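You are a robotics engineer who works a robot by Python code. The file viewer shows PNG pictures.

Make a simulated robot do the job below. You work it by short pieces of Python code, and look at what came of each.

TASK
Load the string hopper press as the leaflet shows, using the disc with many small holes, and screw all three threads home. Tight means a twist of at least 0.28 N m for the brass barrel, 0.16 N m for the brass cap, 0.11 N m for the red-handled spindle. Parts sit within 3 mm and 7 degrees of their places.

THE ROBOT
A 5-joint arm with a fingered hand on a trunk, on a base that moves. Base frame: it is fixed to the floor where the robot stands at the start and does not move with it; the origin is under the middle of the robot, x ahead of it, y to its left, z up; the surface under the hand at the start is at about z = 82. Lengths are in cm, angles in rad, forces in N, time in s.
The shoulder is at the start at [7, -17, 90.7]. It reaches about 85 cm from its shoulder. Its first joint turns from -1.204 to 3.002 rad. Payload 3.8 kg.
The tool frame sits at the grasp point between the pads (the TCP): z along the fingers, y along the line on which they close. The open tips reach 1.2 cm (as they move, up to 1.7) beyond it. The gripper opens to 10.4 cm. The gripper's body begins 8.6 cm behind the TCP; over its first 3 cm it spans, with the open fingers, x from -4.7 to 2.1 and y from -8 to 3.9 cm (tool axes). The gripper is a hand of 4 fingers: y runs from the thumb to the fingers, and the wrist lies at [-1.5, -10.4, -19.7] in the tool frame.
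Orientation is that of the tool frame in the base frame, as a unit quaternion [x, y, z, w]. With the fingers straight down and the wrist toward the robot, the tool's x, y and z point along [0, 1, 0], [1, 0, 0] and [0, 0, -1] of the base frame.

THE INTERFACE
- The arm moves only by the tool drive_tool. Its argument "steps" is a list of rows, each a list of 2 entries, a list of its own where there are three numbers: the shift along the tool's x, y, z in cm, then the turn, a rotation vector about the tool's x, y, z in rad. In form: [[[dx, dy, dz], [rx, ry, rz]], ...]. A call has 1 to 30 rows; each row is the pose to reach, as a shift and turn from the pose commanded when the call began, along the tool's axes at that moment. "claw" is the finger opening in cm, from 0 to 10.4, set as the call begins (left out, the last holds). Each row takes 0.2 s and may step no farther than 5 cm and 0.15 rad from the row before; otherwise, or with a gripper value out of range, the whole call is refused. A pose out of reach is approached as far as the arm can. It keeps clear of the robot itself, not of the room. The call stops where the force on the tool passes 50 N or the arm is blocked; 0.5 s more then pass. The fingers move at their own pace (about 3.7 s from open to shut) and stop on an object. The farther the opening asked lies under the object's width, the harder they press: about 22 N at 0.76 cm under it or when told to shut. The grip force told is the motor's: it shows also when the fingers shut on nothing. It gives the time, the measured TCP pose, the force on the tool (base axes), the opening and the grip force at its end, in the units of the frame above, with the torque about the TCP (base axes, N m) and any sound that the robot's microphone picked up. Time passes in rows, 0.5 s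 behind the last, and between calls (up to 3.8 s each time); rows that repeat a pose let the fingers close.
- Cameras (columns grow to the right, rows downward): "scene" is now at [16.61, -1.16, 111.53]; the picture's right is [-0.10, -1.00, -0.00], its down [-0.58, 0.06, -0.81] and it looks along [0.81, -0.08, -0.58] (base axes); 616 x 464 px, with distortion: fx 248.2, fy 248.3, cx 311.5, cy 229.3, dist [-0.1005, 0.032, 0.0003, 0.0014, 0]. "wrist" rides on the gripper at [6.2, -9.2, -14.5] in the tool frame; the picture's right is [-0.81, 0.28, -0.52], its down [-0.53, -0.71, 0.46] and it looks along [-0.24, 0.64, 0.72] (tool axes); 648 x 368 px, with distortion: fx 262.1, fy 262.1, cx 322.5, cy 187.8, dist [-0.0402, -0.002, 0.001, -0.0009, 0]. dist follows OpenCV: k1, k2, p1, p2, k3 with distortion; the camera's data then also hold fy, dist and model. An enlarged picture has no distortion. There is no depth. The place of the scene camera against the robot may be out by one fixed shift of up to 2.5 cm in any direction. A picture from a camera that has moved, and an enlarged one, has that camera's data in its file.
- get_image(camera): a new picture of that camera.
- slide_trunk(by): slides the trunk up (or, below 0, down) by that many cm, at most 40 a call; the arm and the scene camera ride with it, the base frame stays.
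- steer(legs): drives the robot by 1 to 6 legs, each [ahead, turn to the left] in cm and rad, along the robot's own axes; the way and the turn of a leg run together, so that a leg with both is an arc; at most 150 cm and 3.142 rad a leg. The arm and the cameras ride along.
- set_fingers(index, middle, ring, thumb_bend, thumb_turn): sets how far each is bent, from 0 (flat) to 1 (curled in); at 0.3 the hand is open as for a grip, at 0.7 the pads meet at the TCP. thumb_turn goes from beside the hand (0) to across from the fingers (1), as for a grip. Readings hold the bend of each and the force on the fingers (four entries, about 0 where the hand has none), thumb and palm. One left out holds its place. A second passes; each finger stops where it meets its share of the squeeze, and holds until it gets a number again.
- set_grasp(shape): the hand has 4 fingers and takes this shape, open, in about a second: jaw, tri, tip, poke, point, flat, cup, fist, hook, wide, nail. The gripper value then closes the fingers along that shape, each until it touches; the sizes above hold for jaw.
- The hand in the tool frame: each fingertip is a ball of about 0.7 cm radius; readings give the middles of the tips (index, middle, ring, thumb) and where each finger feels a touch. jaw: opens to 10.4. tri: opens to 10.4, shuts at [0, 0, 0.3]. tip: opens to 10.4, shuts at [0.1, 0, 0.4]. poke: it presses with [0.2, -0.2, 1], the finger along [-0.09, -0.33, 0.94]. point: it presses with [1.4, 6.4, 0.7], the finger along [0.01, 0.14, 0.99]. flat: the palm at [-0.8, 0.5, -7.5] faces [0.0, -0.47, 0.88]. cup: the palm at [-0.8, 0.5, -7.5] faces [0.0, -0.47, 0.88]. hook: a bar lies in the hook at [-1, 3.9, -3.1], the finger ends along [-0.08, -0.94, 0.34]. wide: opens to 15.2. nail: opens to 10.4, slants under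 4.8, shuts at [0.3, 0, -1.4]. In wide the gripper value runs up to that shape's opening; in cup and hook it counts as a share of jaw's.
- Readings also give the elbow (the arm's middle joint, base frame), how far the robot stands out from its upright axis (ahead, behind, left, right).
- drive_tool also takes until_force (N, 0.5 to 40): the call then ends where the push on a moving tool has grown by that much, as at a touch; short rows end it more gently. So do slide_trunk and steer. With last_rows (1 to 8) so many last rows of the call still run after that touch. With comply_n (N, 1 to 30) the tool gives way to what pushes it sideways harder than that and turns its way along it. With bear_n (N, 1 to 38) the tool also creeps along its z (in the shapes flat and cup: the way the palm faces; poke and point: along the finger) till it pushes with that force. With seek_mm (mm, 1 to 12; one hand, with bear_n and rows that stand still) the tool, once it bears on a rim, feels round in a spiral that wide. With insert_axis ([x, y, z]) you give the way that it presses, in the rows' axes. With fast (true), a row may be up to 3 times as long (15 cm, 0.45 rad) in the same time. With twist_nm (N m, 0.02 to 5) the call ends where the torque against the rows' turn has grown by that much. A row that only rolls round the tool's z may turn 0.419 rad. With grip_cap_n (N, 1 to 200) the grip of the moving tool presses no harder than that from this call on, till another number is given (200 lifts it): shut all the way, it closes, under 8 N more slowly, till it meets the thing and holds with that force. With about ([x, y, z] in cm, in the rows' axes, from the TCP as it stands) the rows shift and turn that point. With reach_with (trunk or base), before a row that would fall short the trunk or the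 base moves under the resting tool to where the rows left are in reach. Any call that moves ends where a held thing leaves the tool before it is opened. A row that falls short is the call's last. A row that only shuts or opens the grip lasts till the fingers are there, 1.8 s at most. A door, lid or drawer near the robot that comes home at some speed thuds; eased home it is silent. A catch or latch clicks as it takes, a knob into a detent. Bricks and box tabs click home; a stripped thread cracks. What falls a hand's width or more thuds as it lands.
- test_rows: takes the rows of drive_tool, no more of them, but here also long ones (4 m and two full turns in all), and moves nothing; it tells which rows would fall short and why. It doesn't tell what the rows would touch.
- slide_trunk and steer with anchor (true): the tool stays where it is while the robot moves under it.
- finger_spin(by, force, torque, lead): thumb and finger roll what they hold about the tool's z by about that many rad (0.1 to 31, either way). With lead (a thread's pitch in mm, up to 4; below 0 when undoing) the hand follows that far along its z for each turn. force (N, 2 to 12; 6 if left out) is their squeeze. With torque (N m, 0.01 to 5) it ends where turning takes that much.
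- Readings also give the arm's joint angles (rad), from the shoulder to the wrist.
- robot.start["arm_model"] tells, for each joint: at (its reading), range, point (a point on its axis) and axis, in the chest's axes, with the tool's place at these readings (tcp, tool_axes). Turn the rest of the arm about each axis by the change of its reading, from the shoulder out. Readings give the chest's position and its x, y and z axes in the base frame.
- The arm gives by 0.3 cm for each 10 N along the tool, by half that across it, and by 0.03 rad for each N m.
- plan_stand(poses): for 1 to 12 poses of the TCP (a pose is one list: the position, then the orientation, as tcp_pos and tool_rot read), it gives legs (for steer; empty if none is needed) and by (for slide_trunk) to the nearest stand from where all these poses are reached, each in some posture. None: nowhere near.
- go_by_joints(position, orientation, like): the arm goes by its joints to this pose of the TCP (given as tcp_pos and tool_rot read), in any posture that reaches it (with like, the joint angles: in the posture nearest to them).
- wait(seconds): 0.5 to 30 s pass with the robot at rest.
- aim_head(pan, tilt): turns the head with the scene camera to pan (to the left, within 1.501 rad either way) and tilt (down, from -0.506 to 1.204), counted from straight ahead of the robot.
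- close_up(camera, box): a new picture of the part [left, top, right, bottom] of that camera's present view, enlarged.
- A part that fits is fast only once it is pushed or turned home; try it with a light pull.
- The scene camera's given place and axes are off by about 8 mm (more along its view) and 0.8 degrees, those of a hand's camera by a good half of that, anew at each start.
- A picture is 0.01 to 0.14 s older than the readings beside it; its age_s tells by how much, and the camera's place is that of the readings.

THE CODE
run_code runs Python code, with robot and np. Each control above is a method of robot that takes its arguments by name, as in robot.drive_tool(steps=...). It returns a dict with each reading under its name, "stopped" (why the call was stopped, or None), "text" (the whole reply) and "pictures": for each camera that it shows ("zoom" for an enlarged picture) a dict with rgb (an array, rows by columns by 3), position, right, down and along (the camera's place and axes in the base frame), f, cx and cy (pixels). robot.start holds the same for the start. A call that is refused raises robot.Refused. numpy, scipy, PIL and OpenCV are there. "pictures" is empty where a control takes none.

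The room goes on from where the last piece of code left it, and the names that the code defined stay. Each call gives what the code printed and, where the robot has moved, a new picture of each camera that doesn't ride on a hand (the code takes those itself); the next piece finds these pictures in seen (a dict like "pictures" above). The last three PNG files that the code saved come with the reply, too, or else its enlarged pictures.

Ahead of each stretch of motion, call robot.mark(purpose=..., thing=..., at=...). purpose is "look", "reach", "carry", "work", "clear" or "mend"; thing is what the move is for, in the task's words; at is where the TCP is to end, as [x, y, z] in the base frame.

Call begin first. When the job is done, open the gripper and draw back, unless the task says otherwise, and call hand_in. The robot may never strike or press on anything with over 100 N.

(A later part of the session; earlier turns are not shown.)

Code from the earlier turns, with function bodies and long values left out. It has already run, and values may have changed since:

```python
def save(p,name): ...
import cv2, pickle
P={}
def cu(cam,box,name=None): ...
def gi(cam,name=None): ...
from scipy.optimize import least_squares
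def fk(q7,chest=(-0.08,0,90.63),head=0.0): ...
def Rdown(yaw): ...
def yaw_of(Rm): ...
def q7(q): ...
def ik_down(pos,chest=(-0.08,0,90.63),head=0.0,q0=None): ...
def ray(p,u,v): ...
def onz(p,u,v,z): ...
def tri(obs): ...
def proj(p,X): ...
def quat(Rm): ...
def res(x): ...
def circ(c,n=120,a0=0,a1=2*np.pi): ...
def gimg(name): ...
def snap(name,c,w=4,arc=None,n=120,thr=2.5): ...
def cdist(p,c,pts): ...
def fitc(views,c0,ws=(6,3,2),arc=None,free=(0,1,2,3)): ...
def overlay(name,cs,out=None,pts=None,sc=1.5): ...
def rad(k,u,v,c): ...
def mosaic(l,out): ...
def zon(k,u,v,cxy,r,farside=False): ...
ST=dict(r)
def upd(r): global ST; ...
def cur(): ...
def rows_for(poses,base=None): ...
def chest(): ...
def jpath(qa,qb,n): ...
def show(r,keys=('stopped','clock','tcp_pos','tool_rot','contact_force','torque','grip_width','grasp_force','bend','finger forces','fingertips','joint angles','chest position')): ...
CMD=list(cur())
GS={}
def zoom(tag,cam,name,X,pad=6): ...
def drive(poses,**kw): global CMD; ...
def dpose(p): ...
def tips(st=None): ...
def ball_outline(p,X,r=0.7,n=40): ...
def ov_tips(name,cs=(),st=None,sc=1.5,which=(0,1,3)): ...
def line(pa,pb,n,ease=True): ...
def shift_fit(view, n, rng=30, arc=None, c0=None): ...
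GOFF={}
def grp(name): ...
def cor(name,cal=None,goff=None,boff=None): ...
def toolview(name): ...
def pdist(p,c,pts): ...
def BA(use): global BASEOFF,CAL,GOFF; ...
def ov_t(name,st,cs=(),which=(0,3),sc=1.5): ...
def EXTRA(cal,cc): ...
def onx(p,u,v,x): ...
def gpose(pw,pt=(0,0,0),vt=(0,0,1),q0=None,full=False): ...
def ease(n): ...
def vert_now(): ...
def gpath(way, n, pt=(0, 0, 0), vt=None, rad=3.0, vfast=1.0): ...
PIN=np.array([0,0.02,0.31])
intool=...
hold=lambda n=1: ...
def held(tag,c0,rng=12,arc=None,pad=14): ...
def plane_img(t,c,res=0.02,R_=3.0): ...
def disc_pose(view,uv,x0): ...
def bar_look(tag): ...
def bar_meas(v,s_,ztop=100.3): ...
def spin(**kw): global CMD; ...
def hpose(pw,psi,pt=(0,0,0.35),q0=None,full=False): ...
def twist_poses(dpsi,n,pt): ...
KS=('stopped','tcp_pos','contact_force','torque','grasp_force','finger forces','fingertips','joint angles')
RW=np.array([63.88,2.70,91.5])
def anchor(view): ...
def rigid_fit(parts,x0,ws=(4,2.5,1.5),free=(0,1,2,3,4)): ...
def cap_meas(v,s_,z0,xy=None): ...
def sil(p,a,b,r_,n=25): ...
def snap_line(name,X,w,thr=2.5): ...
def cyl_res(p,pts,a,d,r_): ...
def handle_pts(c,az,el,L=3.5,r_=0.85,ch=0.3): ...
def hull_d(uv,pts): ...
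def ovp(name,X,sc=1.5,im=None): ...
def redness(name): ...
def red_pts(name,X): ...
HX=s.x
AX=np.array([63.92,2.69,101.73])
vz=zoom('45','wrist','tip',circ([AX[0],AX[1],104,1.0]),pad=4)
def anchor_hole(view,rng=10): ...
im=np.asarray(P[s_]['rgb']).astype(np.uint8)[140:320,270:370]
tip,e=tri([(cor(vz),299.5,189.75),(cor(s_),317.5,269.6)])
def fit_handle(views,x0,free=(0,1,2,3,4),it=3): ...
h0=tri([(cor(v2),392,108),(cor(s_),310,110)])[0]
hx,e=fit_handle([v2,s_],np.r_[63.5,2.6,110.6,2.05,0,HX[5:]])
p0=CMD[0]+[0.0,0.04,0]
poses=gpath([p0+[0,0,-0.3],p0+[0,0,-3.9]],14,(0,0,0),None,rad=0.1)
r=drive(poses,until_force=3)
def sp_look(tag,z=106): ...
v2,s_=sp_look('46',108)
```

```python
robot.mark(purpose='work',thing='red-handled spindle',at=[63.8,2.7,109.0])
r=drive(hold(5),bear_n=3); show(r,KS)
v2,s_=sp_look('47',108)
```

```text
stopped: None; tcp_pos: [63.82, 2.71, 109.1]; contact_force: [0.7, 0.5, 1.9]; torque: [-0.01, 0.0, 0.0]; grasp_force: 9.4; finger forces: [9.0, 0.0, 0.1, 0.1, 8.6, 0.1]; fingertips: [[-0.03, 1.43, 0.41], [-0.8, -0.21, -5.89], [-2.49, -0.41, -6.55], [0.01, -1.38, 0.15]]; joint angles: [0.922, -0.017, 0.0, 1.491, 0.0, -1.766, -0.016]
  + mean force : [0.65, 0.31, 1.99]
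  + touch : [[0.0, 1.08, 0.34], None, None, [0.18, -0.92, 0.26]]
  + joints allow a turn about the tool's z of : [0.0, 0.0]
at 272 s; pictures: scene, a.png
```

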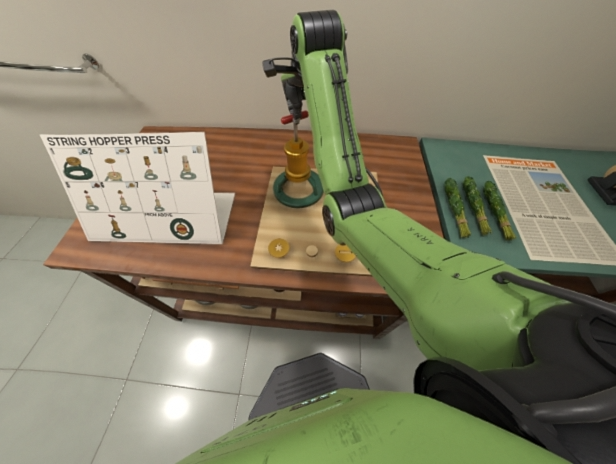

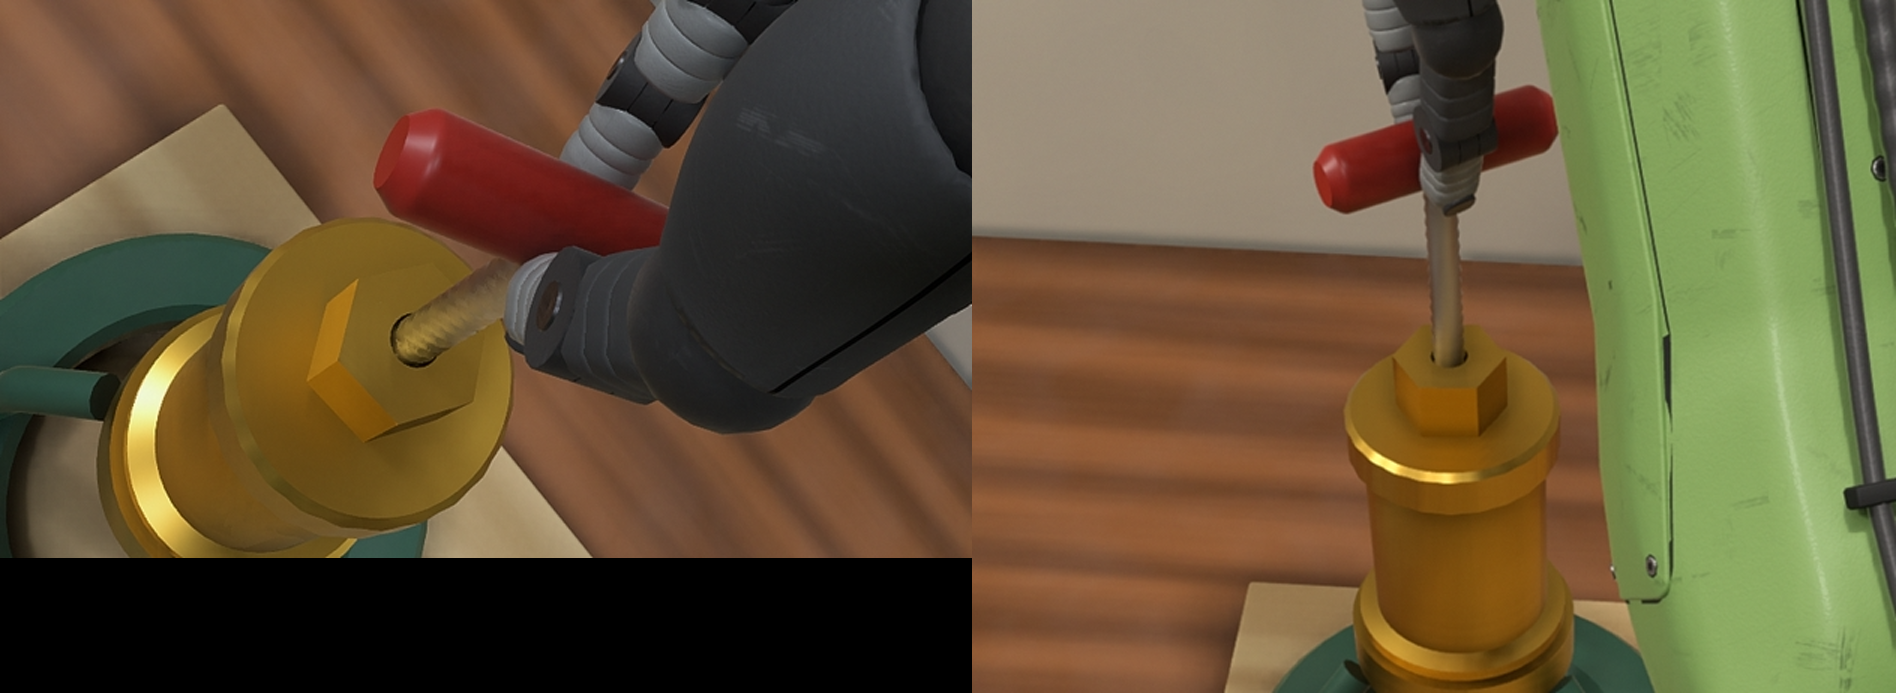

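```python
poses=twist_poses(-0.6,10,(0.02,0.05,0.3)); poses=[(p+[0,0,-0.003*i],R_) for i,(p,R_) in enumerate(poses)]
tt=robot.test_rows(steps=rows_for(poses))['text']; print(tt, rows_for(poses)[-1])
if tt.startswith('every'):
    r=drive(poses,until_force=5); show(r,KS)
    v2,s_=sp_look('48',108)
```

```text
every row is in reach
fingertips at the last pose, as now bent (base frame): [[65.0, 2.3, 108.4], [62.4, -0.6, 113.6], [61.6, -2.3, 113.5], [62.3, 3.1, 108.6]] [[-0.07937456901059624, -0.07896904323534121, 0.06930000440928187], [-0.14319149415244223, 0.45967522549554996, 0.5891032690729414]]
err [-0.107 -0.002 -0.15 ] [-0.003 -0.     0.004]
stopped: None; tcp_pos: [63.66, 2.61, 108.88]; contact_force: [2.1, 0.0, 1.3]; torque: [-0.02, 0.02, 0.02]; grasp_force: 10.6; finger forces: [9.0, 0.0, 0.0, 0.0, 8.5, 0.0]; fingertips: [[-0.03, 1.43, 0.41], [-0.8, -0.21, -5.89], [-2.49, -0.41, -6.55], [0.01, -1.38, 0.15]]; joint angles: [0.77, 0.019, 0.0, 1.695, 0.0, -1.681, 0.724]
  + touch : [[0.0, 1.04, 0.29], None, None, [0.12, -0.81, 0.32]]
  + joints allow a turn about the tool's z of : [0.0, 0.0]
at 274 s; pictures: scene, a.png
```

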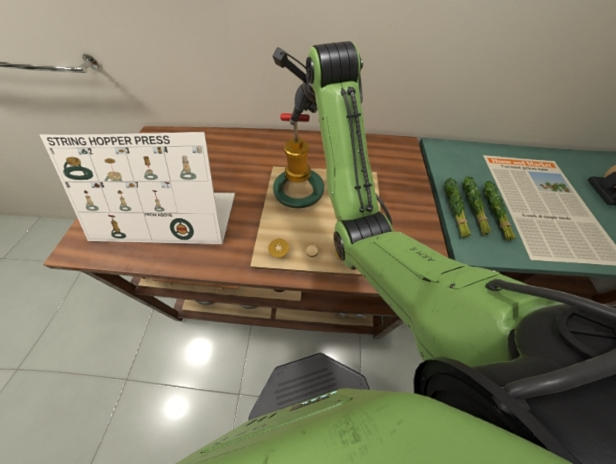

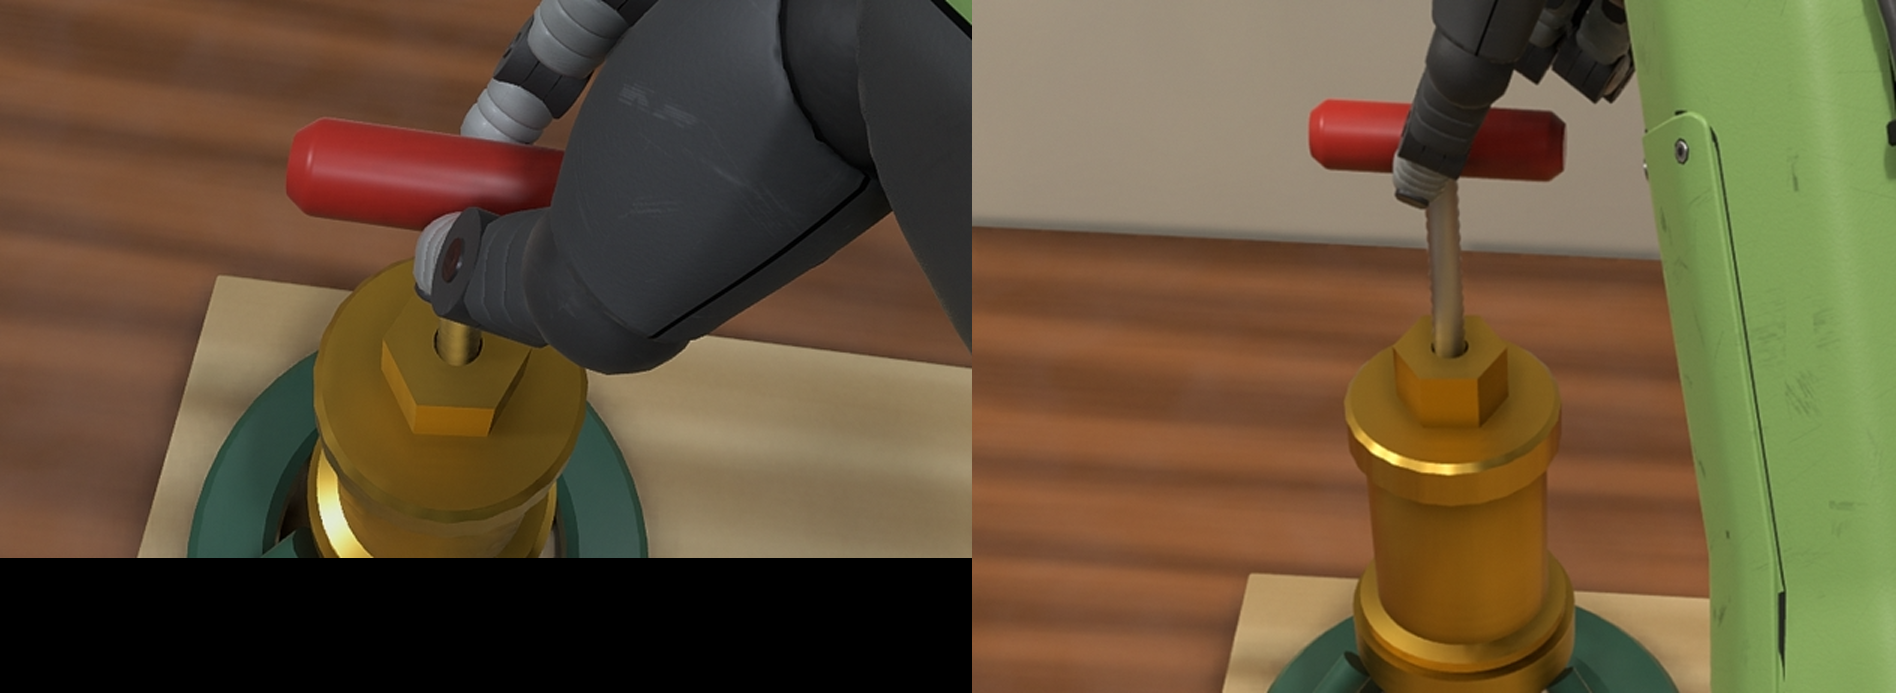

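```python
robot.mark(purpose='reach',thing='red-handled spindle',at=[61.8,4.8,109])
p0=CMD[0]+CMD[1]@PIN
poses=hold(2)+gpath([p0+[0,0,2.0]],2,PIN,None)
sv=CMD; CMD=list(poses[-1]); poses+=gpath([p0+[-.3,.3,3.4],[61.8,4.75,112.0]],8,PIN,[0,0,1],rad=1); CMD=sv
tt=robot.test_rows(steps=rows_for(poses))['text']; print(tt)
r=drive(poses,claw=4.0); show(r,('stopped','tcp_pos','contact_force'))
r=upd(robot.set_grasp(shape='poke')); show(r,KS)
v2,s_=sp_look('49',110); gi('wrist','w49')
print(anchor_hole(s_,4))
hx,e=fit_handle([s_],np.r_[AX[:2],108.6,1.47,0,HX[5:]],free=(1,2,3)); print(hx,e)
```

```text
every row is in reach
fingertips at the last pose, as now bent (base frame): [[63.0, 5.2, 111.7], [61.8, 3.9, 118.0], [62.2, 2.3, 118.7], [60.4, 4.2, 111.9]]
err [-0.131  0.007 -0.31 ] [-0.005  0.003  0.009]
stopped: None; tcp_pos: [61.65, 4.75, 112.0]; contact_force: [-0.3, 0.2, -0.2]
  + joints allow a turn about the tool's z of : [0.0, 0.0]
stopped: None; tcp_pos: [61.63, 4.77, 112.0]; contact_force: [-0.5, -0.1, -0.1]; torque: [0.03, -0.02, -0.05]; grasp_force: 0.1; finger forces: [0.0, 0.0, 0.0, 0.0, 0.2, 0.0]; fingertips: [[0.18, 0.78, 0.47], [-0.85, -0.38, -4.51], [-2.52, -0.77, -5.24], [1.09, 0.05, -3.85]]; joint angles: [0.965, -0.065, 0.0, 1.541, 0.0, -1.866, -0.065]
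(array([ 63.881,   2.663, 101.73 ,   0.555]), np.float64(0.2991522680959513))
[ 63.92    2.739 108.454   1.448   0.      3.467   0.844   0.297] 0.2815914423341468
at 279 s; pictures: scene, a.png, w49.png
```

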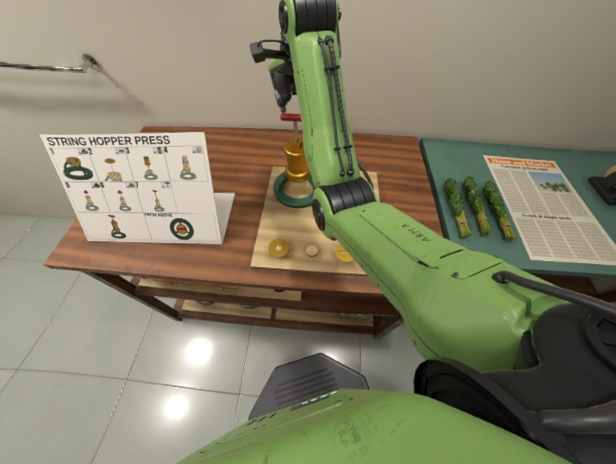

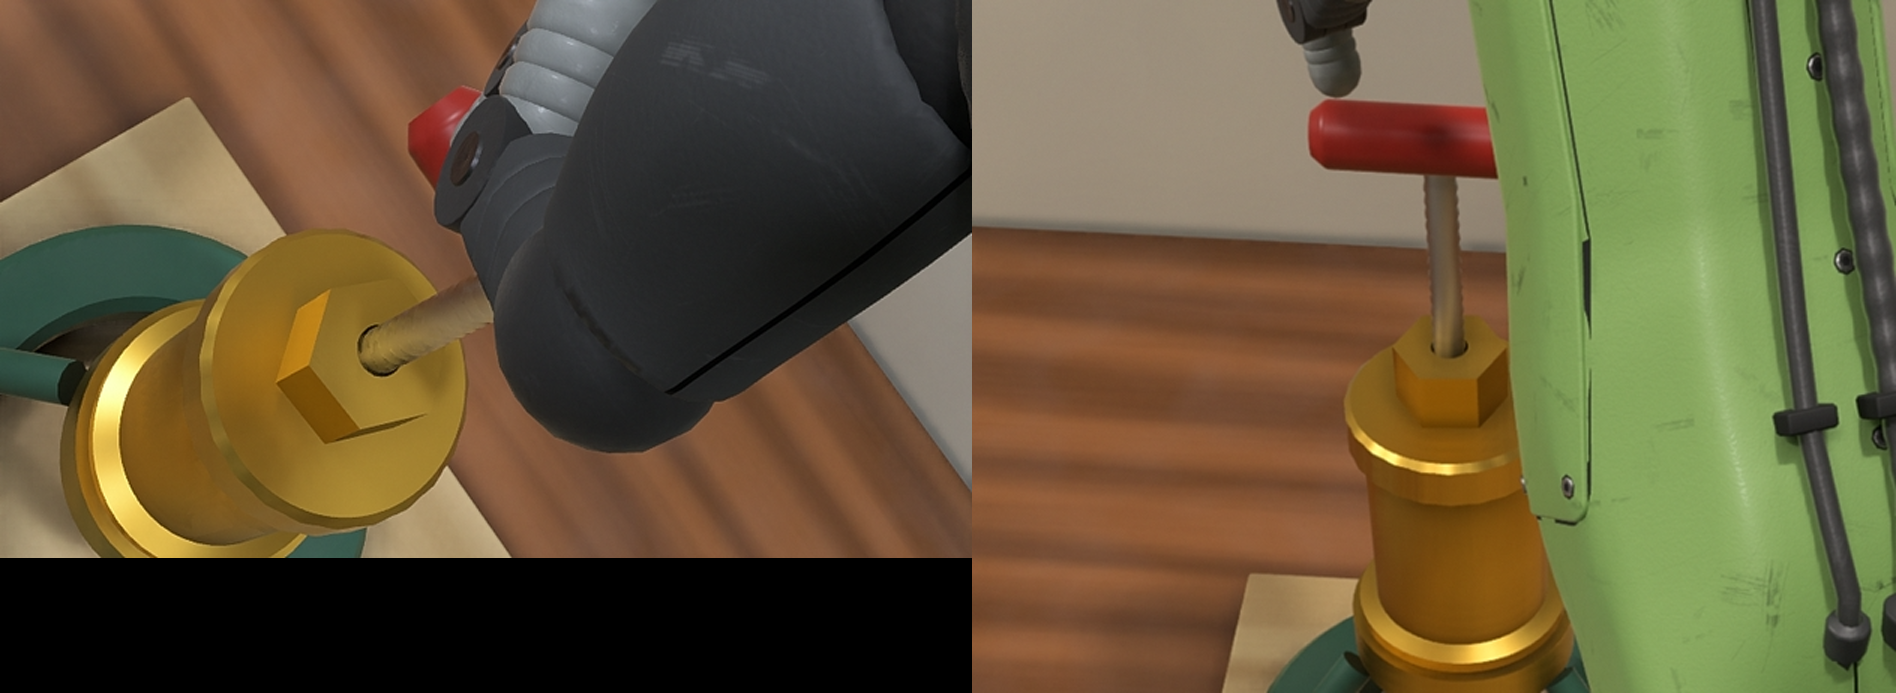

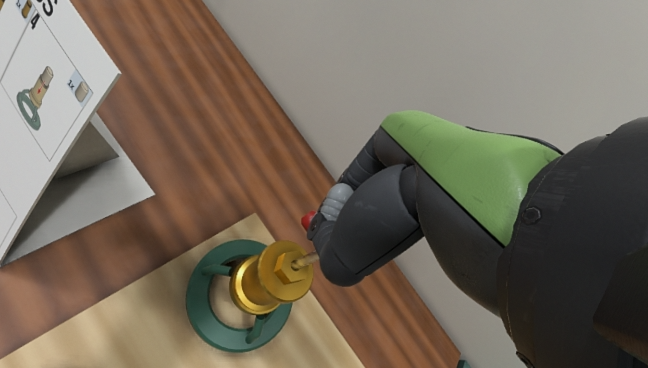

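```python
CA=np.array([63.87,2.72]); RHO=2.9
def cpt(th,z,rho=None): return np.r_[CA+(rho or RHO)*np.array([np.cos(th),np.sin(th)]),z]
FP=np.array([0.2,0.4,0.4]); TH=2.45; ZC=108.4
r=drive(gpath([cpt(TH,110.3),cpt(TH,ZC)],6,FP,[0,0,1],rad=1),until_force=3); show(r,KS)
FP=np.array(r['fingertips'][0]); print(tips()[0])
def crank(dth,n,pitch,**kw):
    global TH,ZC
    ths=TH-dth*np.linspace(0,1,n+1)[1:]; zs=ZC-pitch*(TH-ths)/(2*np.pi)
    poses=[gpose(cpt(a,z),FP) for a,z in zip(ths,zs)]
    r=drive(poses,**kw)
    if r['stopped']:
        f=tips()[0]; a=np.arctan2(*(f[:2]-CA)[::-1]); import re
        k=int(re.search(r'row (\d+)',r['stopped']).group(1))-1; a=ths[k]+(a-ths[k]+np.pi)%(2*np.pi)-np.pi; ZC=ZC-pitch*(TH-a)/(2*np.pi); TH=a
    else: TH,ZC=ths[-1],zs[-1]
    return r
def handle_now(tag,z0,az0):
    v2,s_=sp_look(tag,z0); h,e=anchor_hole(s_,4)
    hx,e=fit_handle([s_],np.r_[AX[:2],z0,az0,0,HX[5:]],free=(1,2,3)); f=tips()[0]
    print('hole',h[:2],'handle',hx[:4],round(e,2),'tip',f,'rho',np.linalg.norm(f[:2]-CA))
    mosaic([overlay(v2,[]),ovp(s_,handle_pts(hx[:3],*hx[3:])[::2])],'a.png'); return hx
if not r['stopped']:
    robot.mark(purpose='work',thing='red-handled spindle',at=[61.6,4.5,107.5])
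    r=crank(2*np.pi+0.45,26,0.3,until_force=3); show(r,KS)
    hx=handle_now('50',108.15,(TH-0.55)%np.pi)
```

```text
err [-0.101  0.057 -0.14 ] [-0.005  0.003  0.001]
stopped: None; tcp_pos: [61.23, 4.3, 108.66]; contact_force: [0.6, 0.8, 0.4]; torque: [0.0, -0.02, 0.04]; grasp_force: 0.1; finger forces: [0.0, 0.0, 0.1, 0.0, 0.0, 0.0]; fingertips: [[0.16, 0.14, 0.4], [-0.88, -0.39, -4.75], [-2.49, -0.7, -5.48], [0.52, -0.33, -4.16]]; joint angles: [0.878, -0.058, 0.0, 1.581, 0.0, -1.819, -0.065]
  + joints allow a turn about the tool's z of : [0.0, 0.0]
[ 61.304   4.497 108.259]
err [ 0.    -0.017 -0.129] [ 0.001  0.002 -0.001]
stopped: None; tcp_pos: [62.59, 5.14, 108.35]; contact_force: [-1.0, -0.6, 1.7]; torque: [0.02, 0.0, 0.04]; grasp_force: 0.1; finger forces: [0.9, 0.1, 0.0, 0.1, 0.1, 0.1]; fingertips: [[0.26, -0.39, 0.05], [-0.88, -0.39, -4.75], [-2.49, -0.7, -5.48], [0.52, -0.33, -4.16]]; joint angles: [0.904, -0.066, 0.0, 1.506, 0.0, -1.766, -0.066]
  + touch : [[0.16, 0.49, -0.17], None, None, None]
  + joints allow a turn about the tool's z of : [0.0, 0.0]
hole [63.874  2.676] handle [ 63.92    1.33  108.075   1.615] 0.35 tip [ 62.133   5.244 108.301] rho 3.0636956495268195
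at 290 s; pictures: scene, a.png
```

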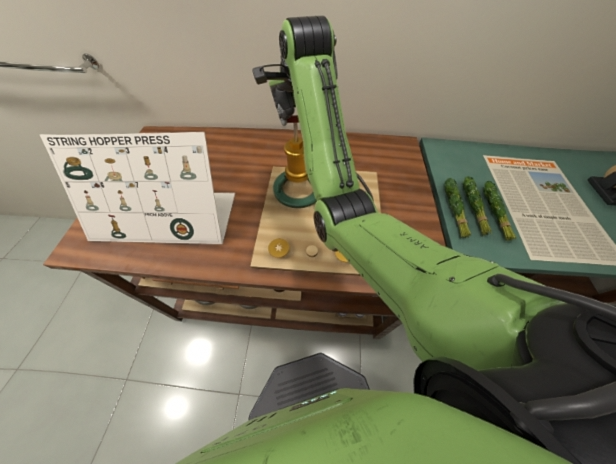

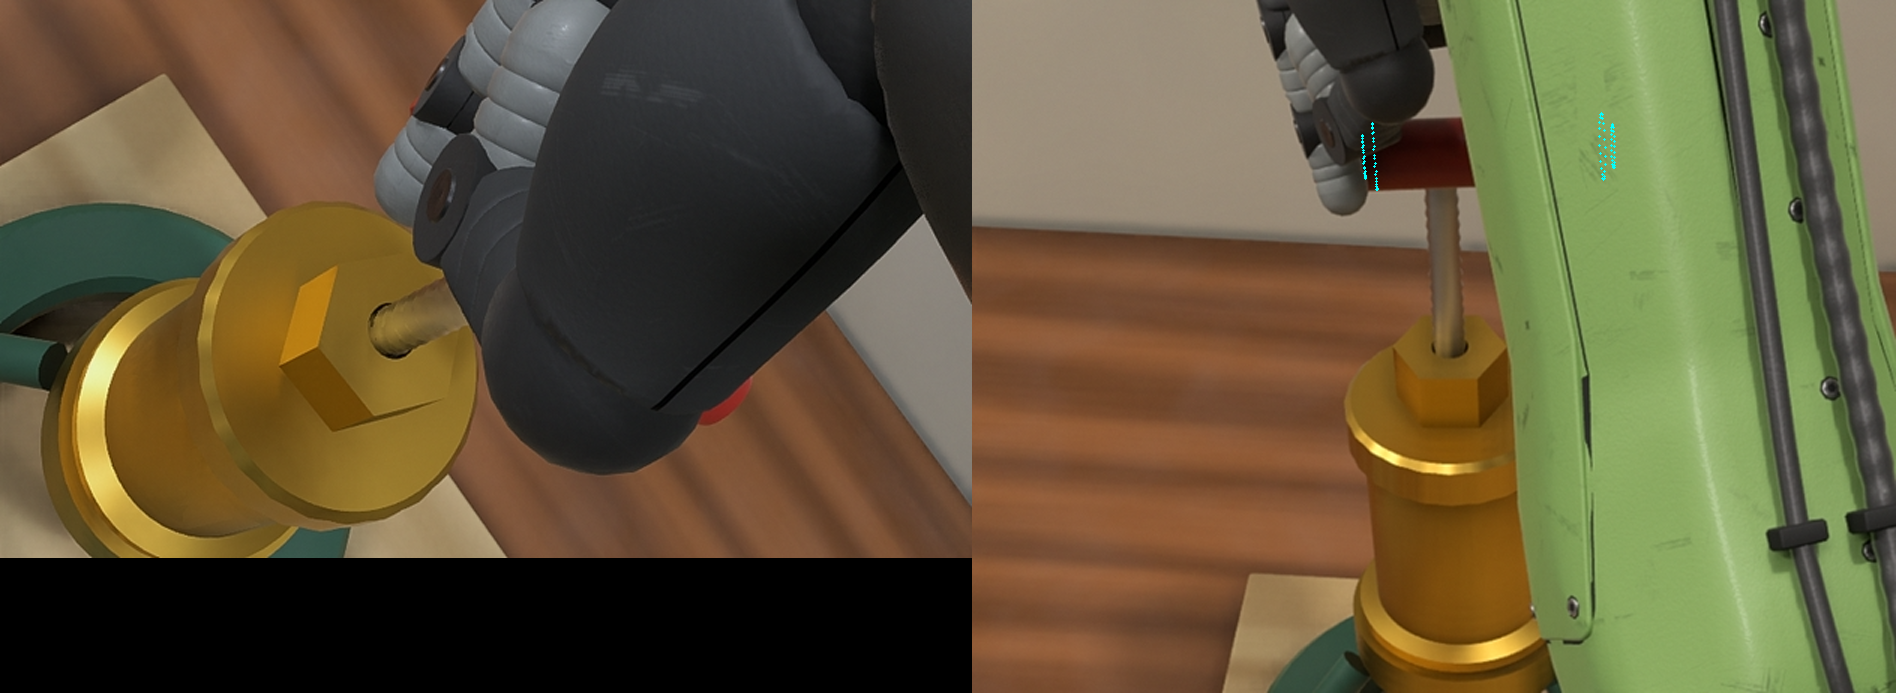

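```python
RHO=2.8; ZC-=0.08
def handle_now(tag,z0,az0):
    v2,s_=sp_look(tag,z0); h,e=anchor_hole(s_,4)
    try:
        hx,e=fit_handle([s_],np.r_[AX[:2],z0,az0,0,HX[5:]],free=(2,3))
    except Exception as ex: hx,e=np.r_[AX[:2],z0,az0,0,HX[5:]],-1
    f=tips()[0]
    print('hole',h[:2],'handle',hx[:4],round(e,2),'tip',f,'rho',np.linalg.norm(f[:2]-CA))
    mosaic([overlay(v2,[]),ovp(s_,handle_pts(hx[:3],*hx[3:])[::2])],'a.png'); return hx
robot.mark(purpose='work',thing='red-handled spindle',at=[62.6,5.1,107])
for i in range(4):
    r=crank(2*np.pi,24,0.4,until_force=3); show(r,('stopped','clock','tcp_pos','contact_force','finger forces','fingertips'))
    if r['stopped'] or not 0.4<r['finger forces'][0]<1.6: break
hx=handle_now('51',ZC+0.08,(TH-0.45)%np.pi); print(TH,ZC)
```

```text
err [-0.121  0.023  0.081] [ 0.006 -0.002 -0.005]
stopped: None; clock: 297.1; tcp_pos: [62.51, 5.09, 108.08]; contact_force: [-0.3, 0.1, -0.2]; finger forces: [0.9, 0.0, 0.0, 0.1, 0.0, 0.0]; fingertips: [[0.33, -0.57, 0.09], [-0.88, -0.39, -4.75], [-2.49, -0.7, -5.48], [0.52, -0.33, -4.16]]
  + touch : [[0.18, 0.33, -0.23], None, None, None]
  + joints allow a turn about the tool's z of : [0.0, 0.0]
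err [-0.151 -0.097  0.031] [-0.001 -0.004 -0.001]
stopped: None; clock: 304.8; tcp_pos: [62.48, 4.97, 107.63]; contact_force: [-1.0, 0.4, -0.1]; finger forces: [1.1, 0.1, 0.0, 0.0, 0.0, 0.0]; fingertips: [[0.19, -0.13, 0.27], [-0.88, -0.39, -4.75], [-2.49, -0.7, -5.48], [0.52, -0.33, -4.16]]
  + touch : [[-0.32, 0.62, 0.27], None, None, None]
  + joints allow a turn about the tool's z of : [0.0, 0.0]
stopped: stopped in row 23: the force on the tool changed by as much as was asked; the commanded pose now lies on the row's line, as far along as the tool got; clock: 311.9; tcp_pos: [61.1, 3.67, 107.19]; contact_force: [-1.8, 0.1, 1.9]; finger forces: [1.7, 0.1, 0.1, 0.1, 0.0, 0.0]; fingertips: [[0.44, -0.71, -0.05], [-0.88, -0.39, -4.75], [-2.49, -0.7, -5.48], [0.52, -0.33, -4.16]]
  + touch : [[0.61, 0.43, -0.41], None, None, None]
  + joints allow a turn about the tool's z of : [0.0, 0.0]
  + stopped in row 23 : the force on the tool changed by as much as was asked; the commanded pose now lies on the row's line, as far along as the tool got
hole [63.872  2.668] handle [ 63.92    2.69  106.866   2.247] 0.82 tip [ 60.284   3.847 107.239] rho 3.7593084970666077
-22.295638926400486 106.8518056703976
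at 312 s; pictures: scene, a.png
```

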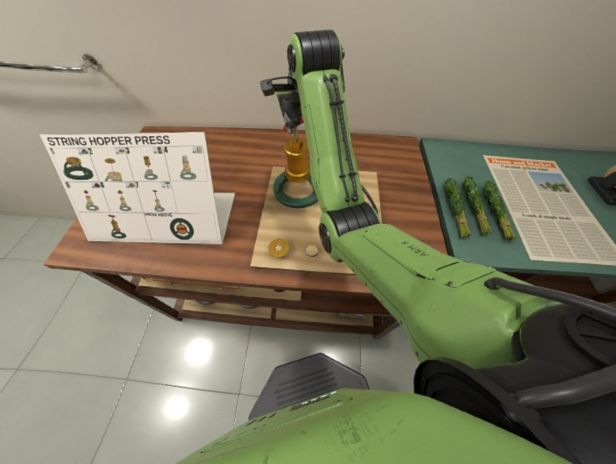

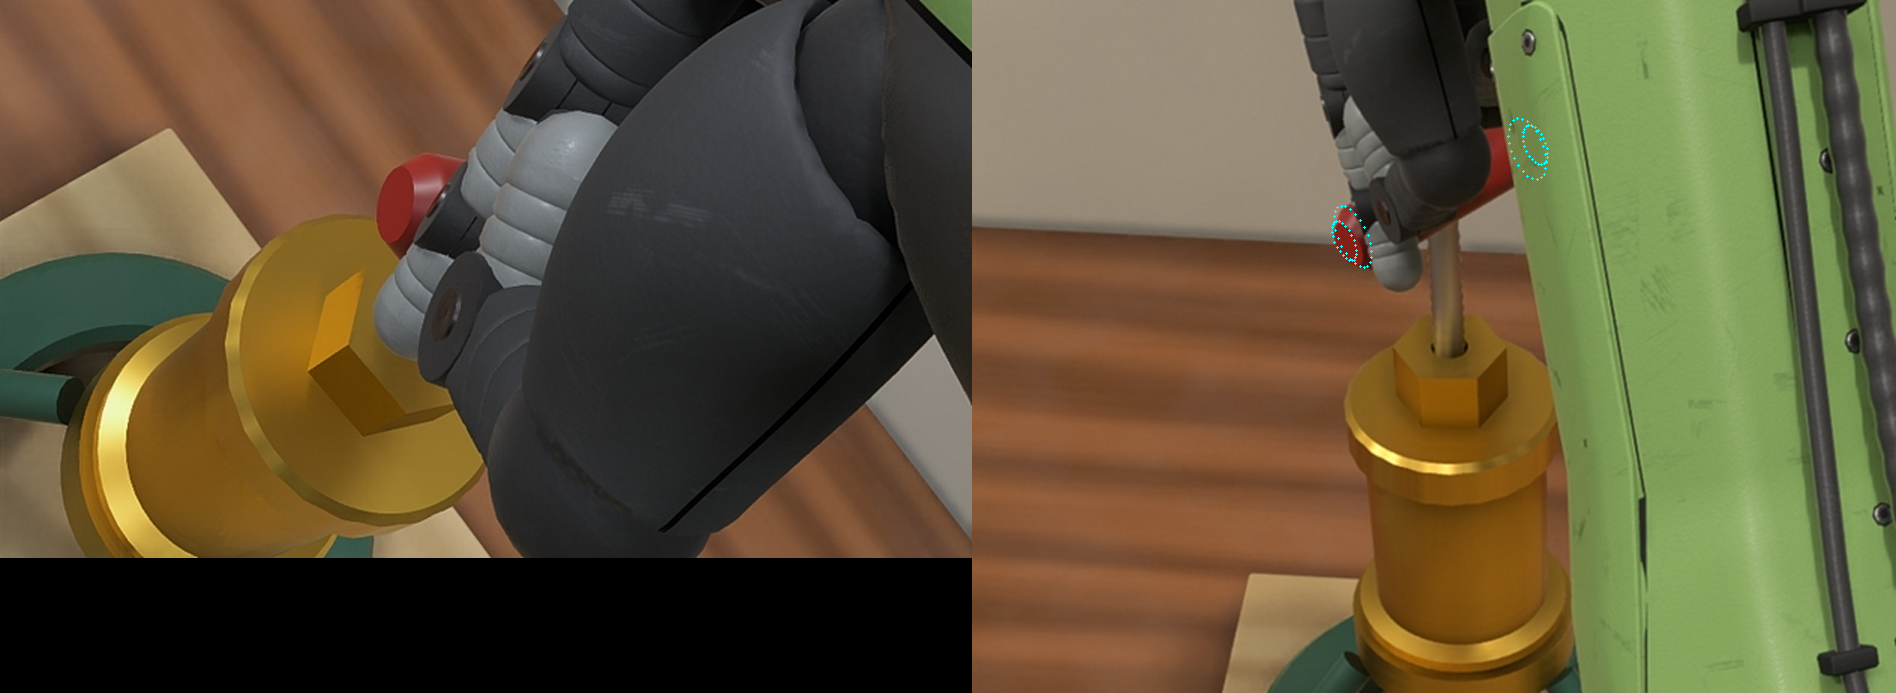

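```python
robot.mark(purpose='reach',thing='red-handled spindle',at=[63.87,2.72,107.3])
p0=CMD[0]+CMD[1]@PIN
pe,Re=hpose(np.r_[CA,107.0],0.48,(0,0.03,0.3)); VE=Re.T@[0,0,-1.]
poses=gpath([p0+[-0.7,-0.2,0.6],p0+[-0.4,-0.2,3.3],np.r_[CA,110.0]],9,PIN,VE,rad=1.2)
tt=robot.test_rows(steps=rows_for(poses))['text']; print(tt)
r=drive(poses); show(r,('stopped','tcp_pos','contact_force'))
r=upd(robot.set_grasp(shape='tip')); show(r,('grip_width','fingertips'))
v2,s_=sp_look('52',107); print(anchor_hole(s_,4),anchor_hole(v2,7))
hx,e=fit_handle([s_,v2],np.r_[AX[:2],106.9,2.25,0,HX[5:]],free=(0,1,2,3)); ht=intool(v2,hx); print(hx,e,ht)
mosaic([ovp(k,handle_pts(hx[:3],*hx[3:])[::2]) for k in (v2,s_)],'a.png')
```

```text
every row is in reach
fingertips at the last pose, as now bent (base frame): [[63.1, 2.8, 110.2], [63.7, 2.4, 115.1], [64.2, 0.9, 116.1], [63.1, 3.7, 114.3]]
err [0.036 0.184 0.033] [-0.006  0.001  0.009]
stopped: None; tcp_pos: [63.87, 2.93, 110.34]; contact_force: [0.3, 0.6, 1.0]
  + joints allow a turn about the tool's z of : [0.0, 0.0]
grip_width: 9.24; fingertips: [[0.02, 5.75, 0.3], [-0.88, -0.39, -4.75], [-2.49, -0.7, -5.48], [0.09, -5.68, 0.24]]
(array([ 63.874,   2.67 , 101.73 ,   0.555]), np.float64(0.22669997750158188)) (array([ 63.923,   2.729, 101.73 ,   0.555]), np.float64(0.1541352857737893))
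[ 63.921   2.744 106.918   2.321   0.      3.467   0.844   0.297] 0.37578952702847346 [ 0.323 -0.058  3.259]
at 317 s; pictures: scene, a.png
```

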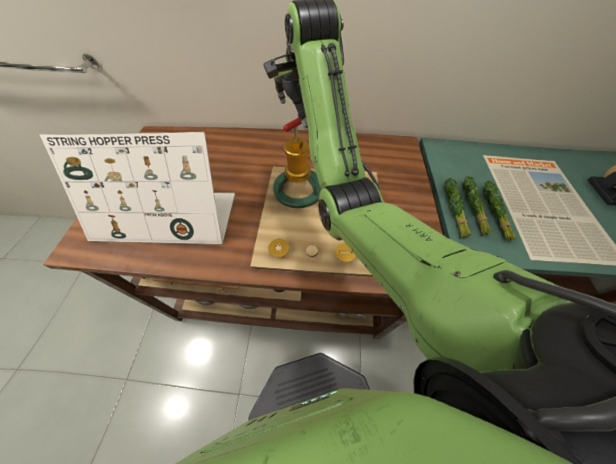

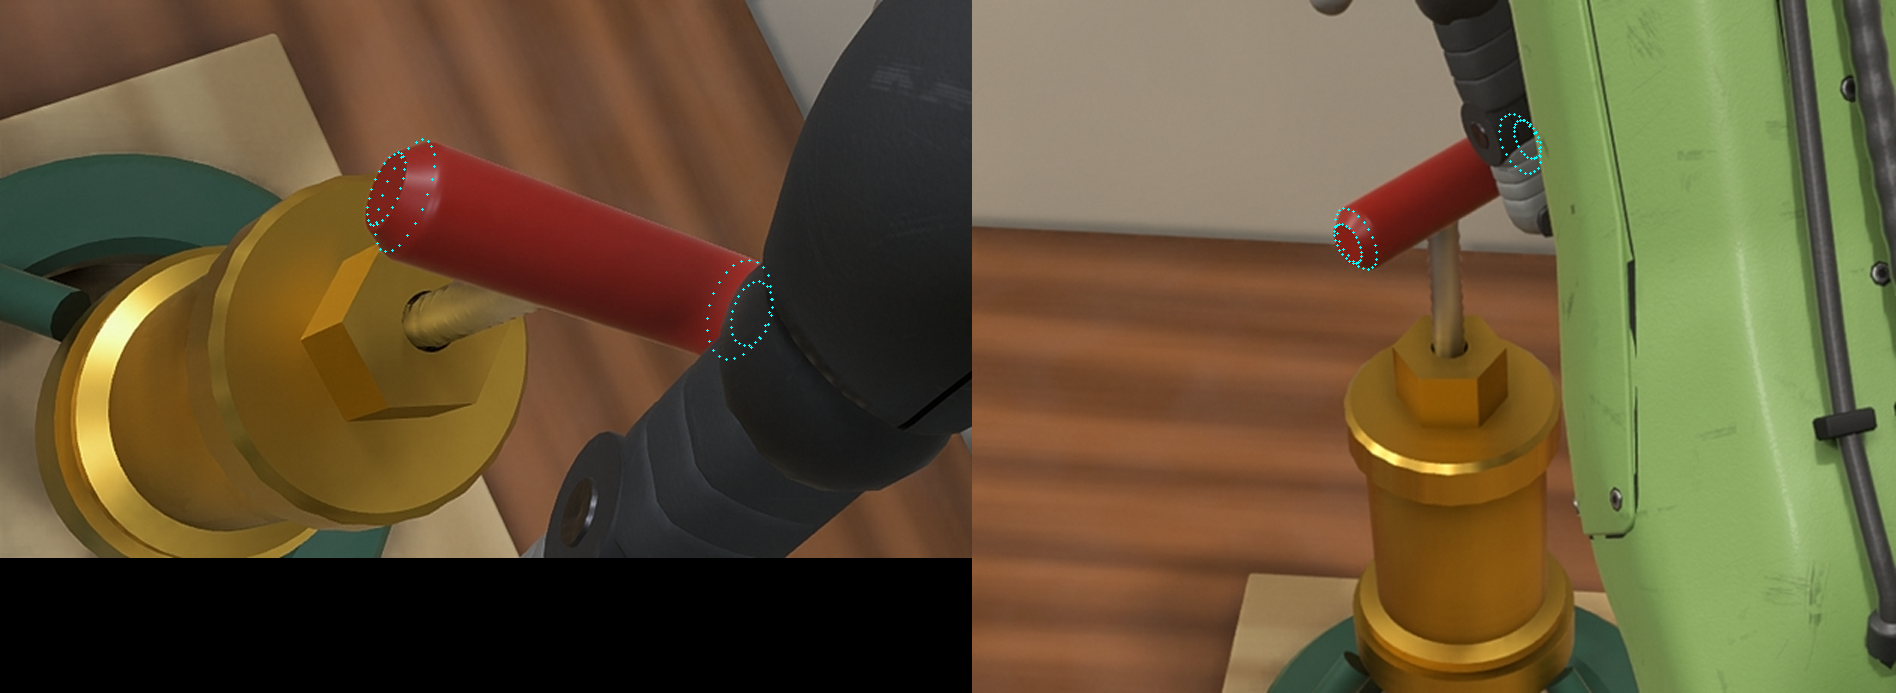

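```python
hw=CMD[0]+CMD[1]@ht; print(hw); HP=(0,0.12,0.33)
pe,Re=hpose(hw,0.55,HP); VE=Re.T@[0,0,-1.]
r=drive(gpath([hw],8,HP,VE,vfast=1.5),claw=3.2); show(r,('stopped','tcp_pos','contact_force','grip_width'))
r=drive(hold(6),claw=0,grip_cap_n=22); show(r,KS)
def hmeas(tag,az):
    v2,s_=sp_look(tag,107); a=anchor_hole(s_,4)[0]; anchor_hole(v2,7)
    hx,e=fit_handle([s_,v2],np.r_[AX[:2],106.9,az,0,HX[5:]],free=(0,1,2,3)); print('hole',a[:2],'handle',hx[:4],round(e,2),intool(v2,hx),'hand yaw',round(yaw_of(cur()[1]),3))
    mosaic([ovp(k,handle_pts(hx[:3],*hx[3:])[::2]) for k in (v2,s_)],'a.png'); return hx
hx=hmeas('53',2.3)
```

```text
[ 63.839   2.689 107.046]
err [0.104 0.094 0.079] [-0.001  0.     0.004]
stopped: None; tcp_pos: [63.81, 2.77, 107.45]; contact_force: [0.5, 0.2, -0.2]; grip_width: 3.09
  + joints allow a turn about the tool's z of : [0.0, 0.0]
err [-0.192  0.311 -0.208] [-0.003  0.006  0.008]
stopped: None; tcp_pos: [63.55, 3.02, 107.19]; contact_force: [-2.8, 3.5, 0.3]; torque: [-0.07, 0.1, 0.12]; grasp_force: 22.0; finger forces: [24.2, 0.1, 0.1, 0.0, 22.5, 0.1]; fingertips: [[0.09, 1.23, 0.3], [-0.87, -0.29, -5.77], [-2.48, -0.49, -6.55], [-0.31, -1.4, 0.32]]; joint angles: [0.885, -0.04, 0.0, 1.496, 0.0, -1.723, -0.335]
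  + mean force : [-1.13, 0.84, 0.16]
  + touch : [[-0.03, 0.93, 0.37], None, None, [-0.17, -0.82, 0.14]]
  + joints allow a turn about the tool's z of : [0.0, 0.0]
hole [63.875  2.668] handle [ 63.956   2.764 106.883   2.348] 0.5 [-0.319  0.255  0.453] hand yaw 0.559
at 323 s; pictures: scene, a.png
```

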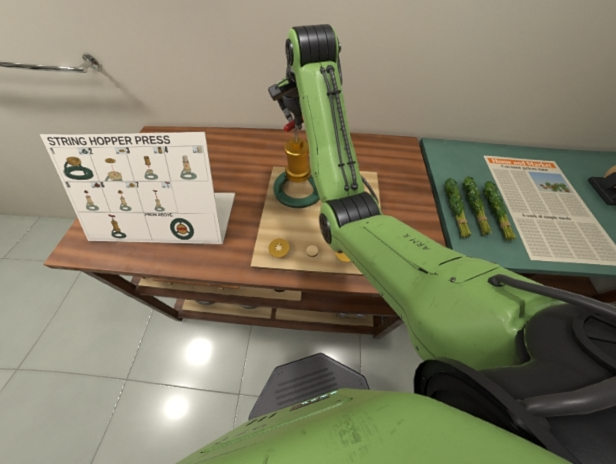

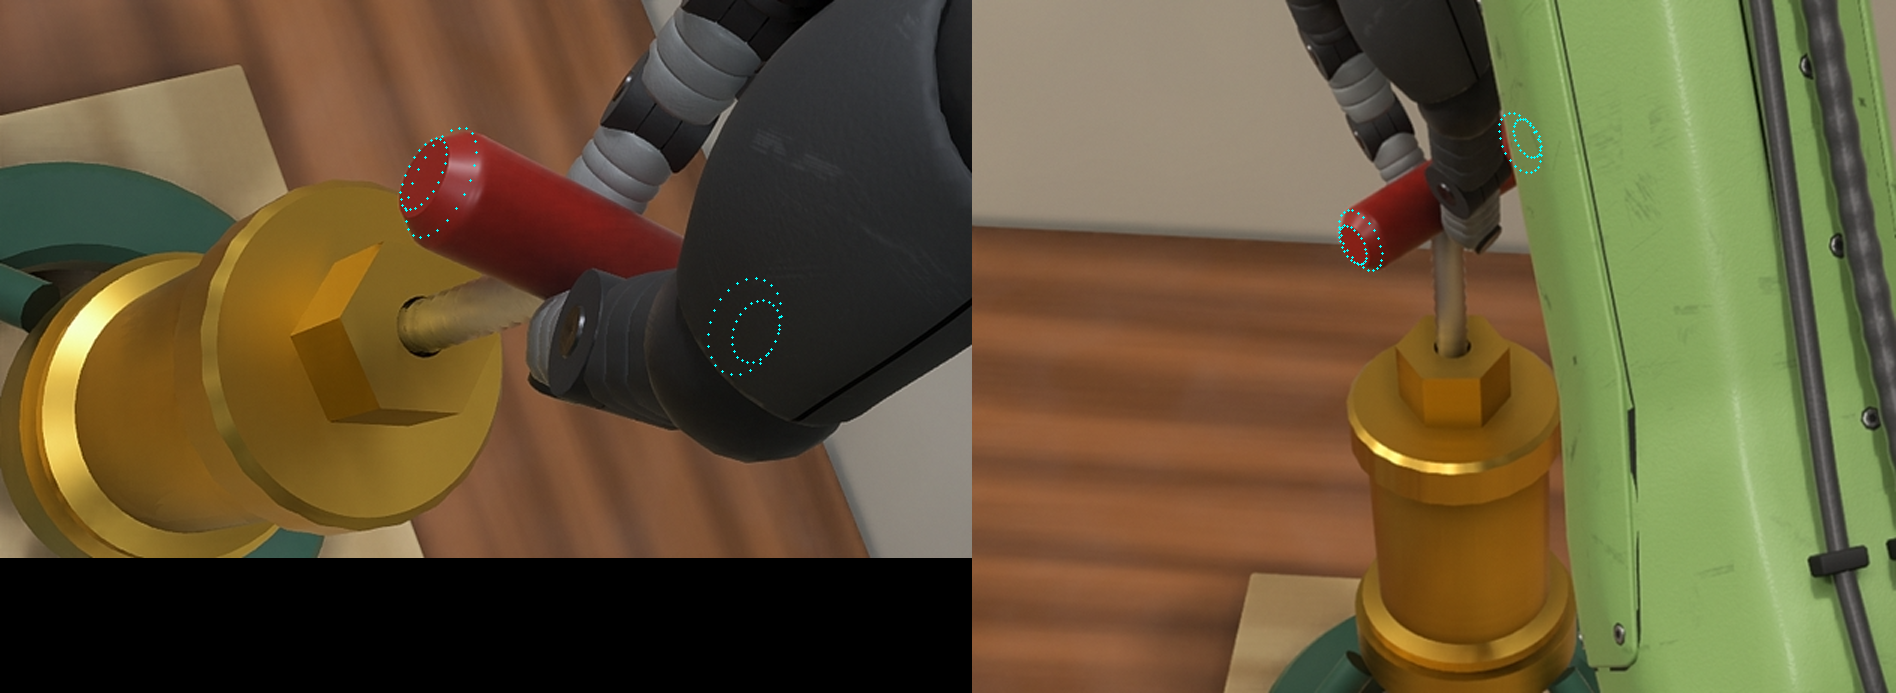

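```python
robot.mark(purpose='work',thing='red-handled spindle',at=[63.6,3.0,107.2])
poses=twist_poses(-0.10,5,(-0.1,0,0.3)); poses=[(p+np.array([-0.1,0.14,0])*(i+1)/5,R_) for i,(p,R_) in enumerate(poses)]; poses+=poses[-1:]*2
r=drive(poses,twist_nm=0.09); show(r,KS)
hx=hmeas('54',2.3)
```

```text
err [ 0.07  -0.097 -0.032] [-0.003 -0.004  0.011]
stopped: None; tcp_pos: [63.58, 2.99, 107.21]; contact_force: [-3.0, -0.8, -0.1]; torque: [-0.04, 0.1, 0.13]; grasp_force: 22.2; finger forces: [20.8, 0.1, 0.0, 0.0, 21.6, 0.0]; fingertips: [[0.03, 1.31, 0.3], [-0.87, -0.29, -5.77], [-2.59, -0.4, -6.57], [-0.26, -1.46, 0.24]]; joint angles: [0.888, -0.035, 0.0, 1.489, 0.0, -1.726, -0.222]
  + mean force : [-2.7, -0.11, -0.4]
  + touch : [[0.01, 0.89, 0.26], None, None, [-0.12, -0.89, 0.23]]
  + joints allow a turn about the tool's z of : [0.0, 0.0]
hole [63.885  2.663] handle [ 63.895   2.732 106.921   2.202] 0.46 [-0.225  0.113  0.217] hand yaw 0.466
at 325 s; pictures: scene, a.png
```

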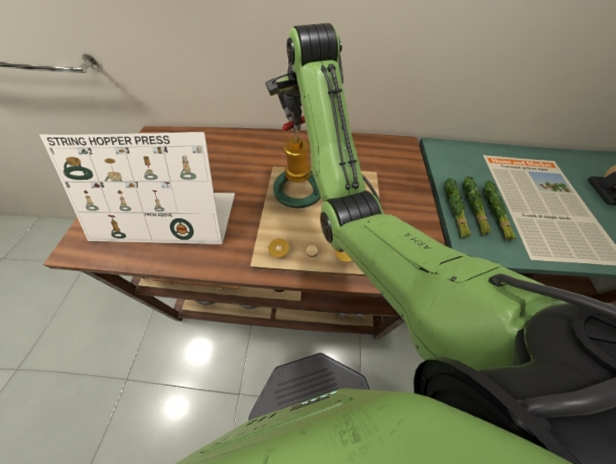

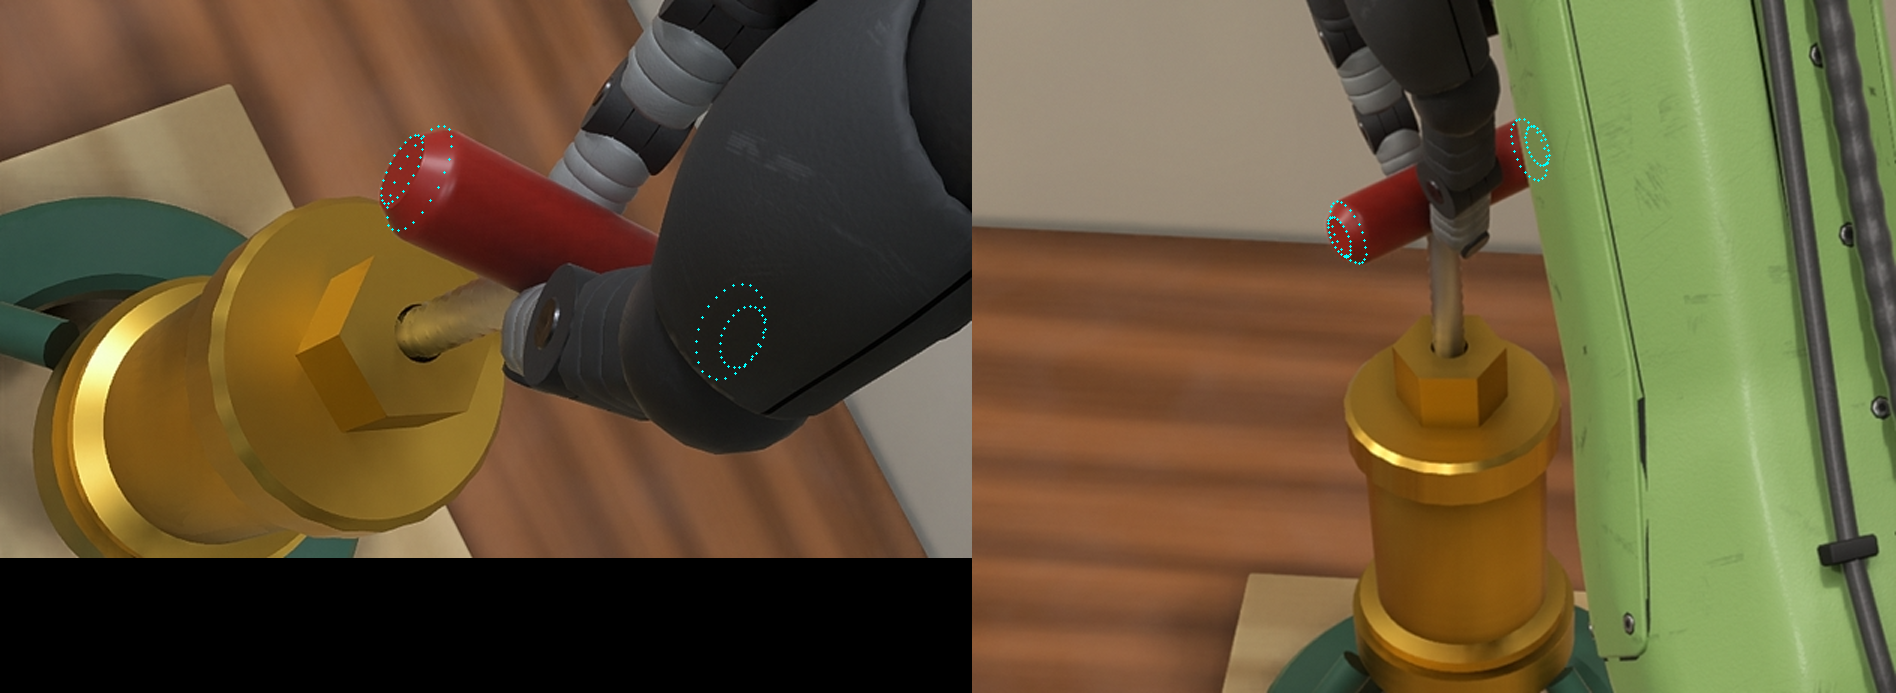

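```python
poses=twist_poses(-0.14,7,(-0.15,0,0.3)); poses=[(p+np.array([-0.08,0.0,0])*(i+1)/7,R_) for i,(p,R_) in enumerate(poses)]; poses+=poses[-1:]*2
r=drive(poses,twist_nm=0.08); show(r,KS)
hx=hmeas('55',2.1)
```

```text
err [ 0.123 -0.117 -0.066] [-0.003  0.     0.006]
stopped: None; tcp_pos: [63.61, 2.92, 107.18]; contact_force: [-0.8, -2.0, -0.2]; torque: [-0.06, 0.01, 0.18]; grasp_force: 22.3; finger forces: [20.5, 0.1, 0.1, 0.1, 21.3, 0.0]; fingertips: [[0.03, 1.31, 0.3], [-0.87, -0.29, -5.77], [-2.59, -0.4, -6.57], [0.11, -1.45, 0.3]]; joint angles: [0.888, -0.024, 0.0, 1.489, 0.0, -1.735, -0.059]
  + mean force : [-0.1, -0.89, -0.18]
  + touch : [[-0.04, 0.88, 0.25], None, None, [0.07, -0.97, 0.18]]
  + joints allow a turn about the tool's z of : [0.0, 0.0]
hole [63.872  2.674] handle [ 63.934   2.746 106.892   2.041] 0.37 [-0.238  0.201  0.303] hand yaw 0.325
at 328 s; pictures: scene, a.png
```

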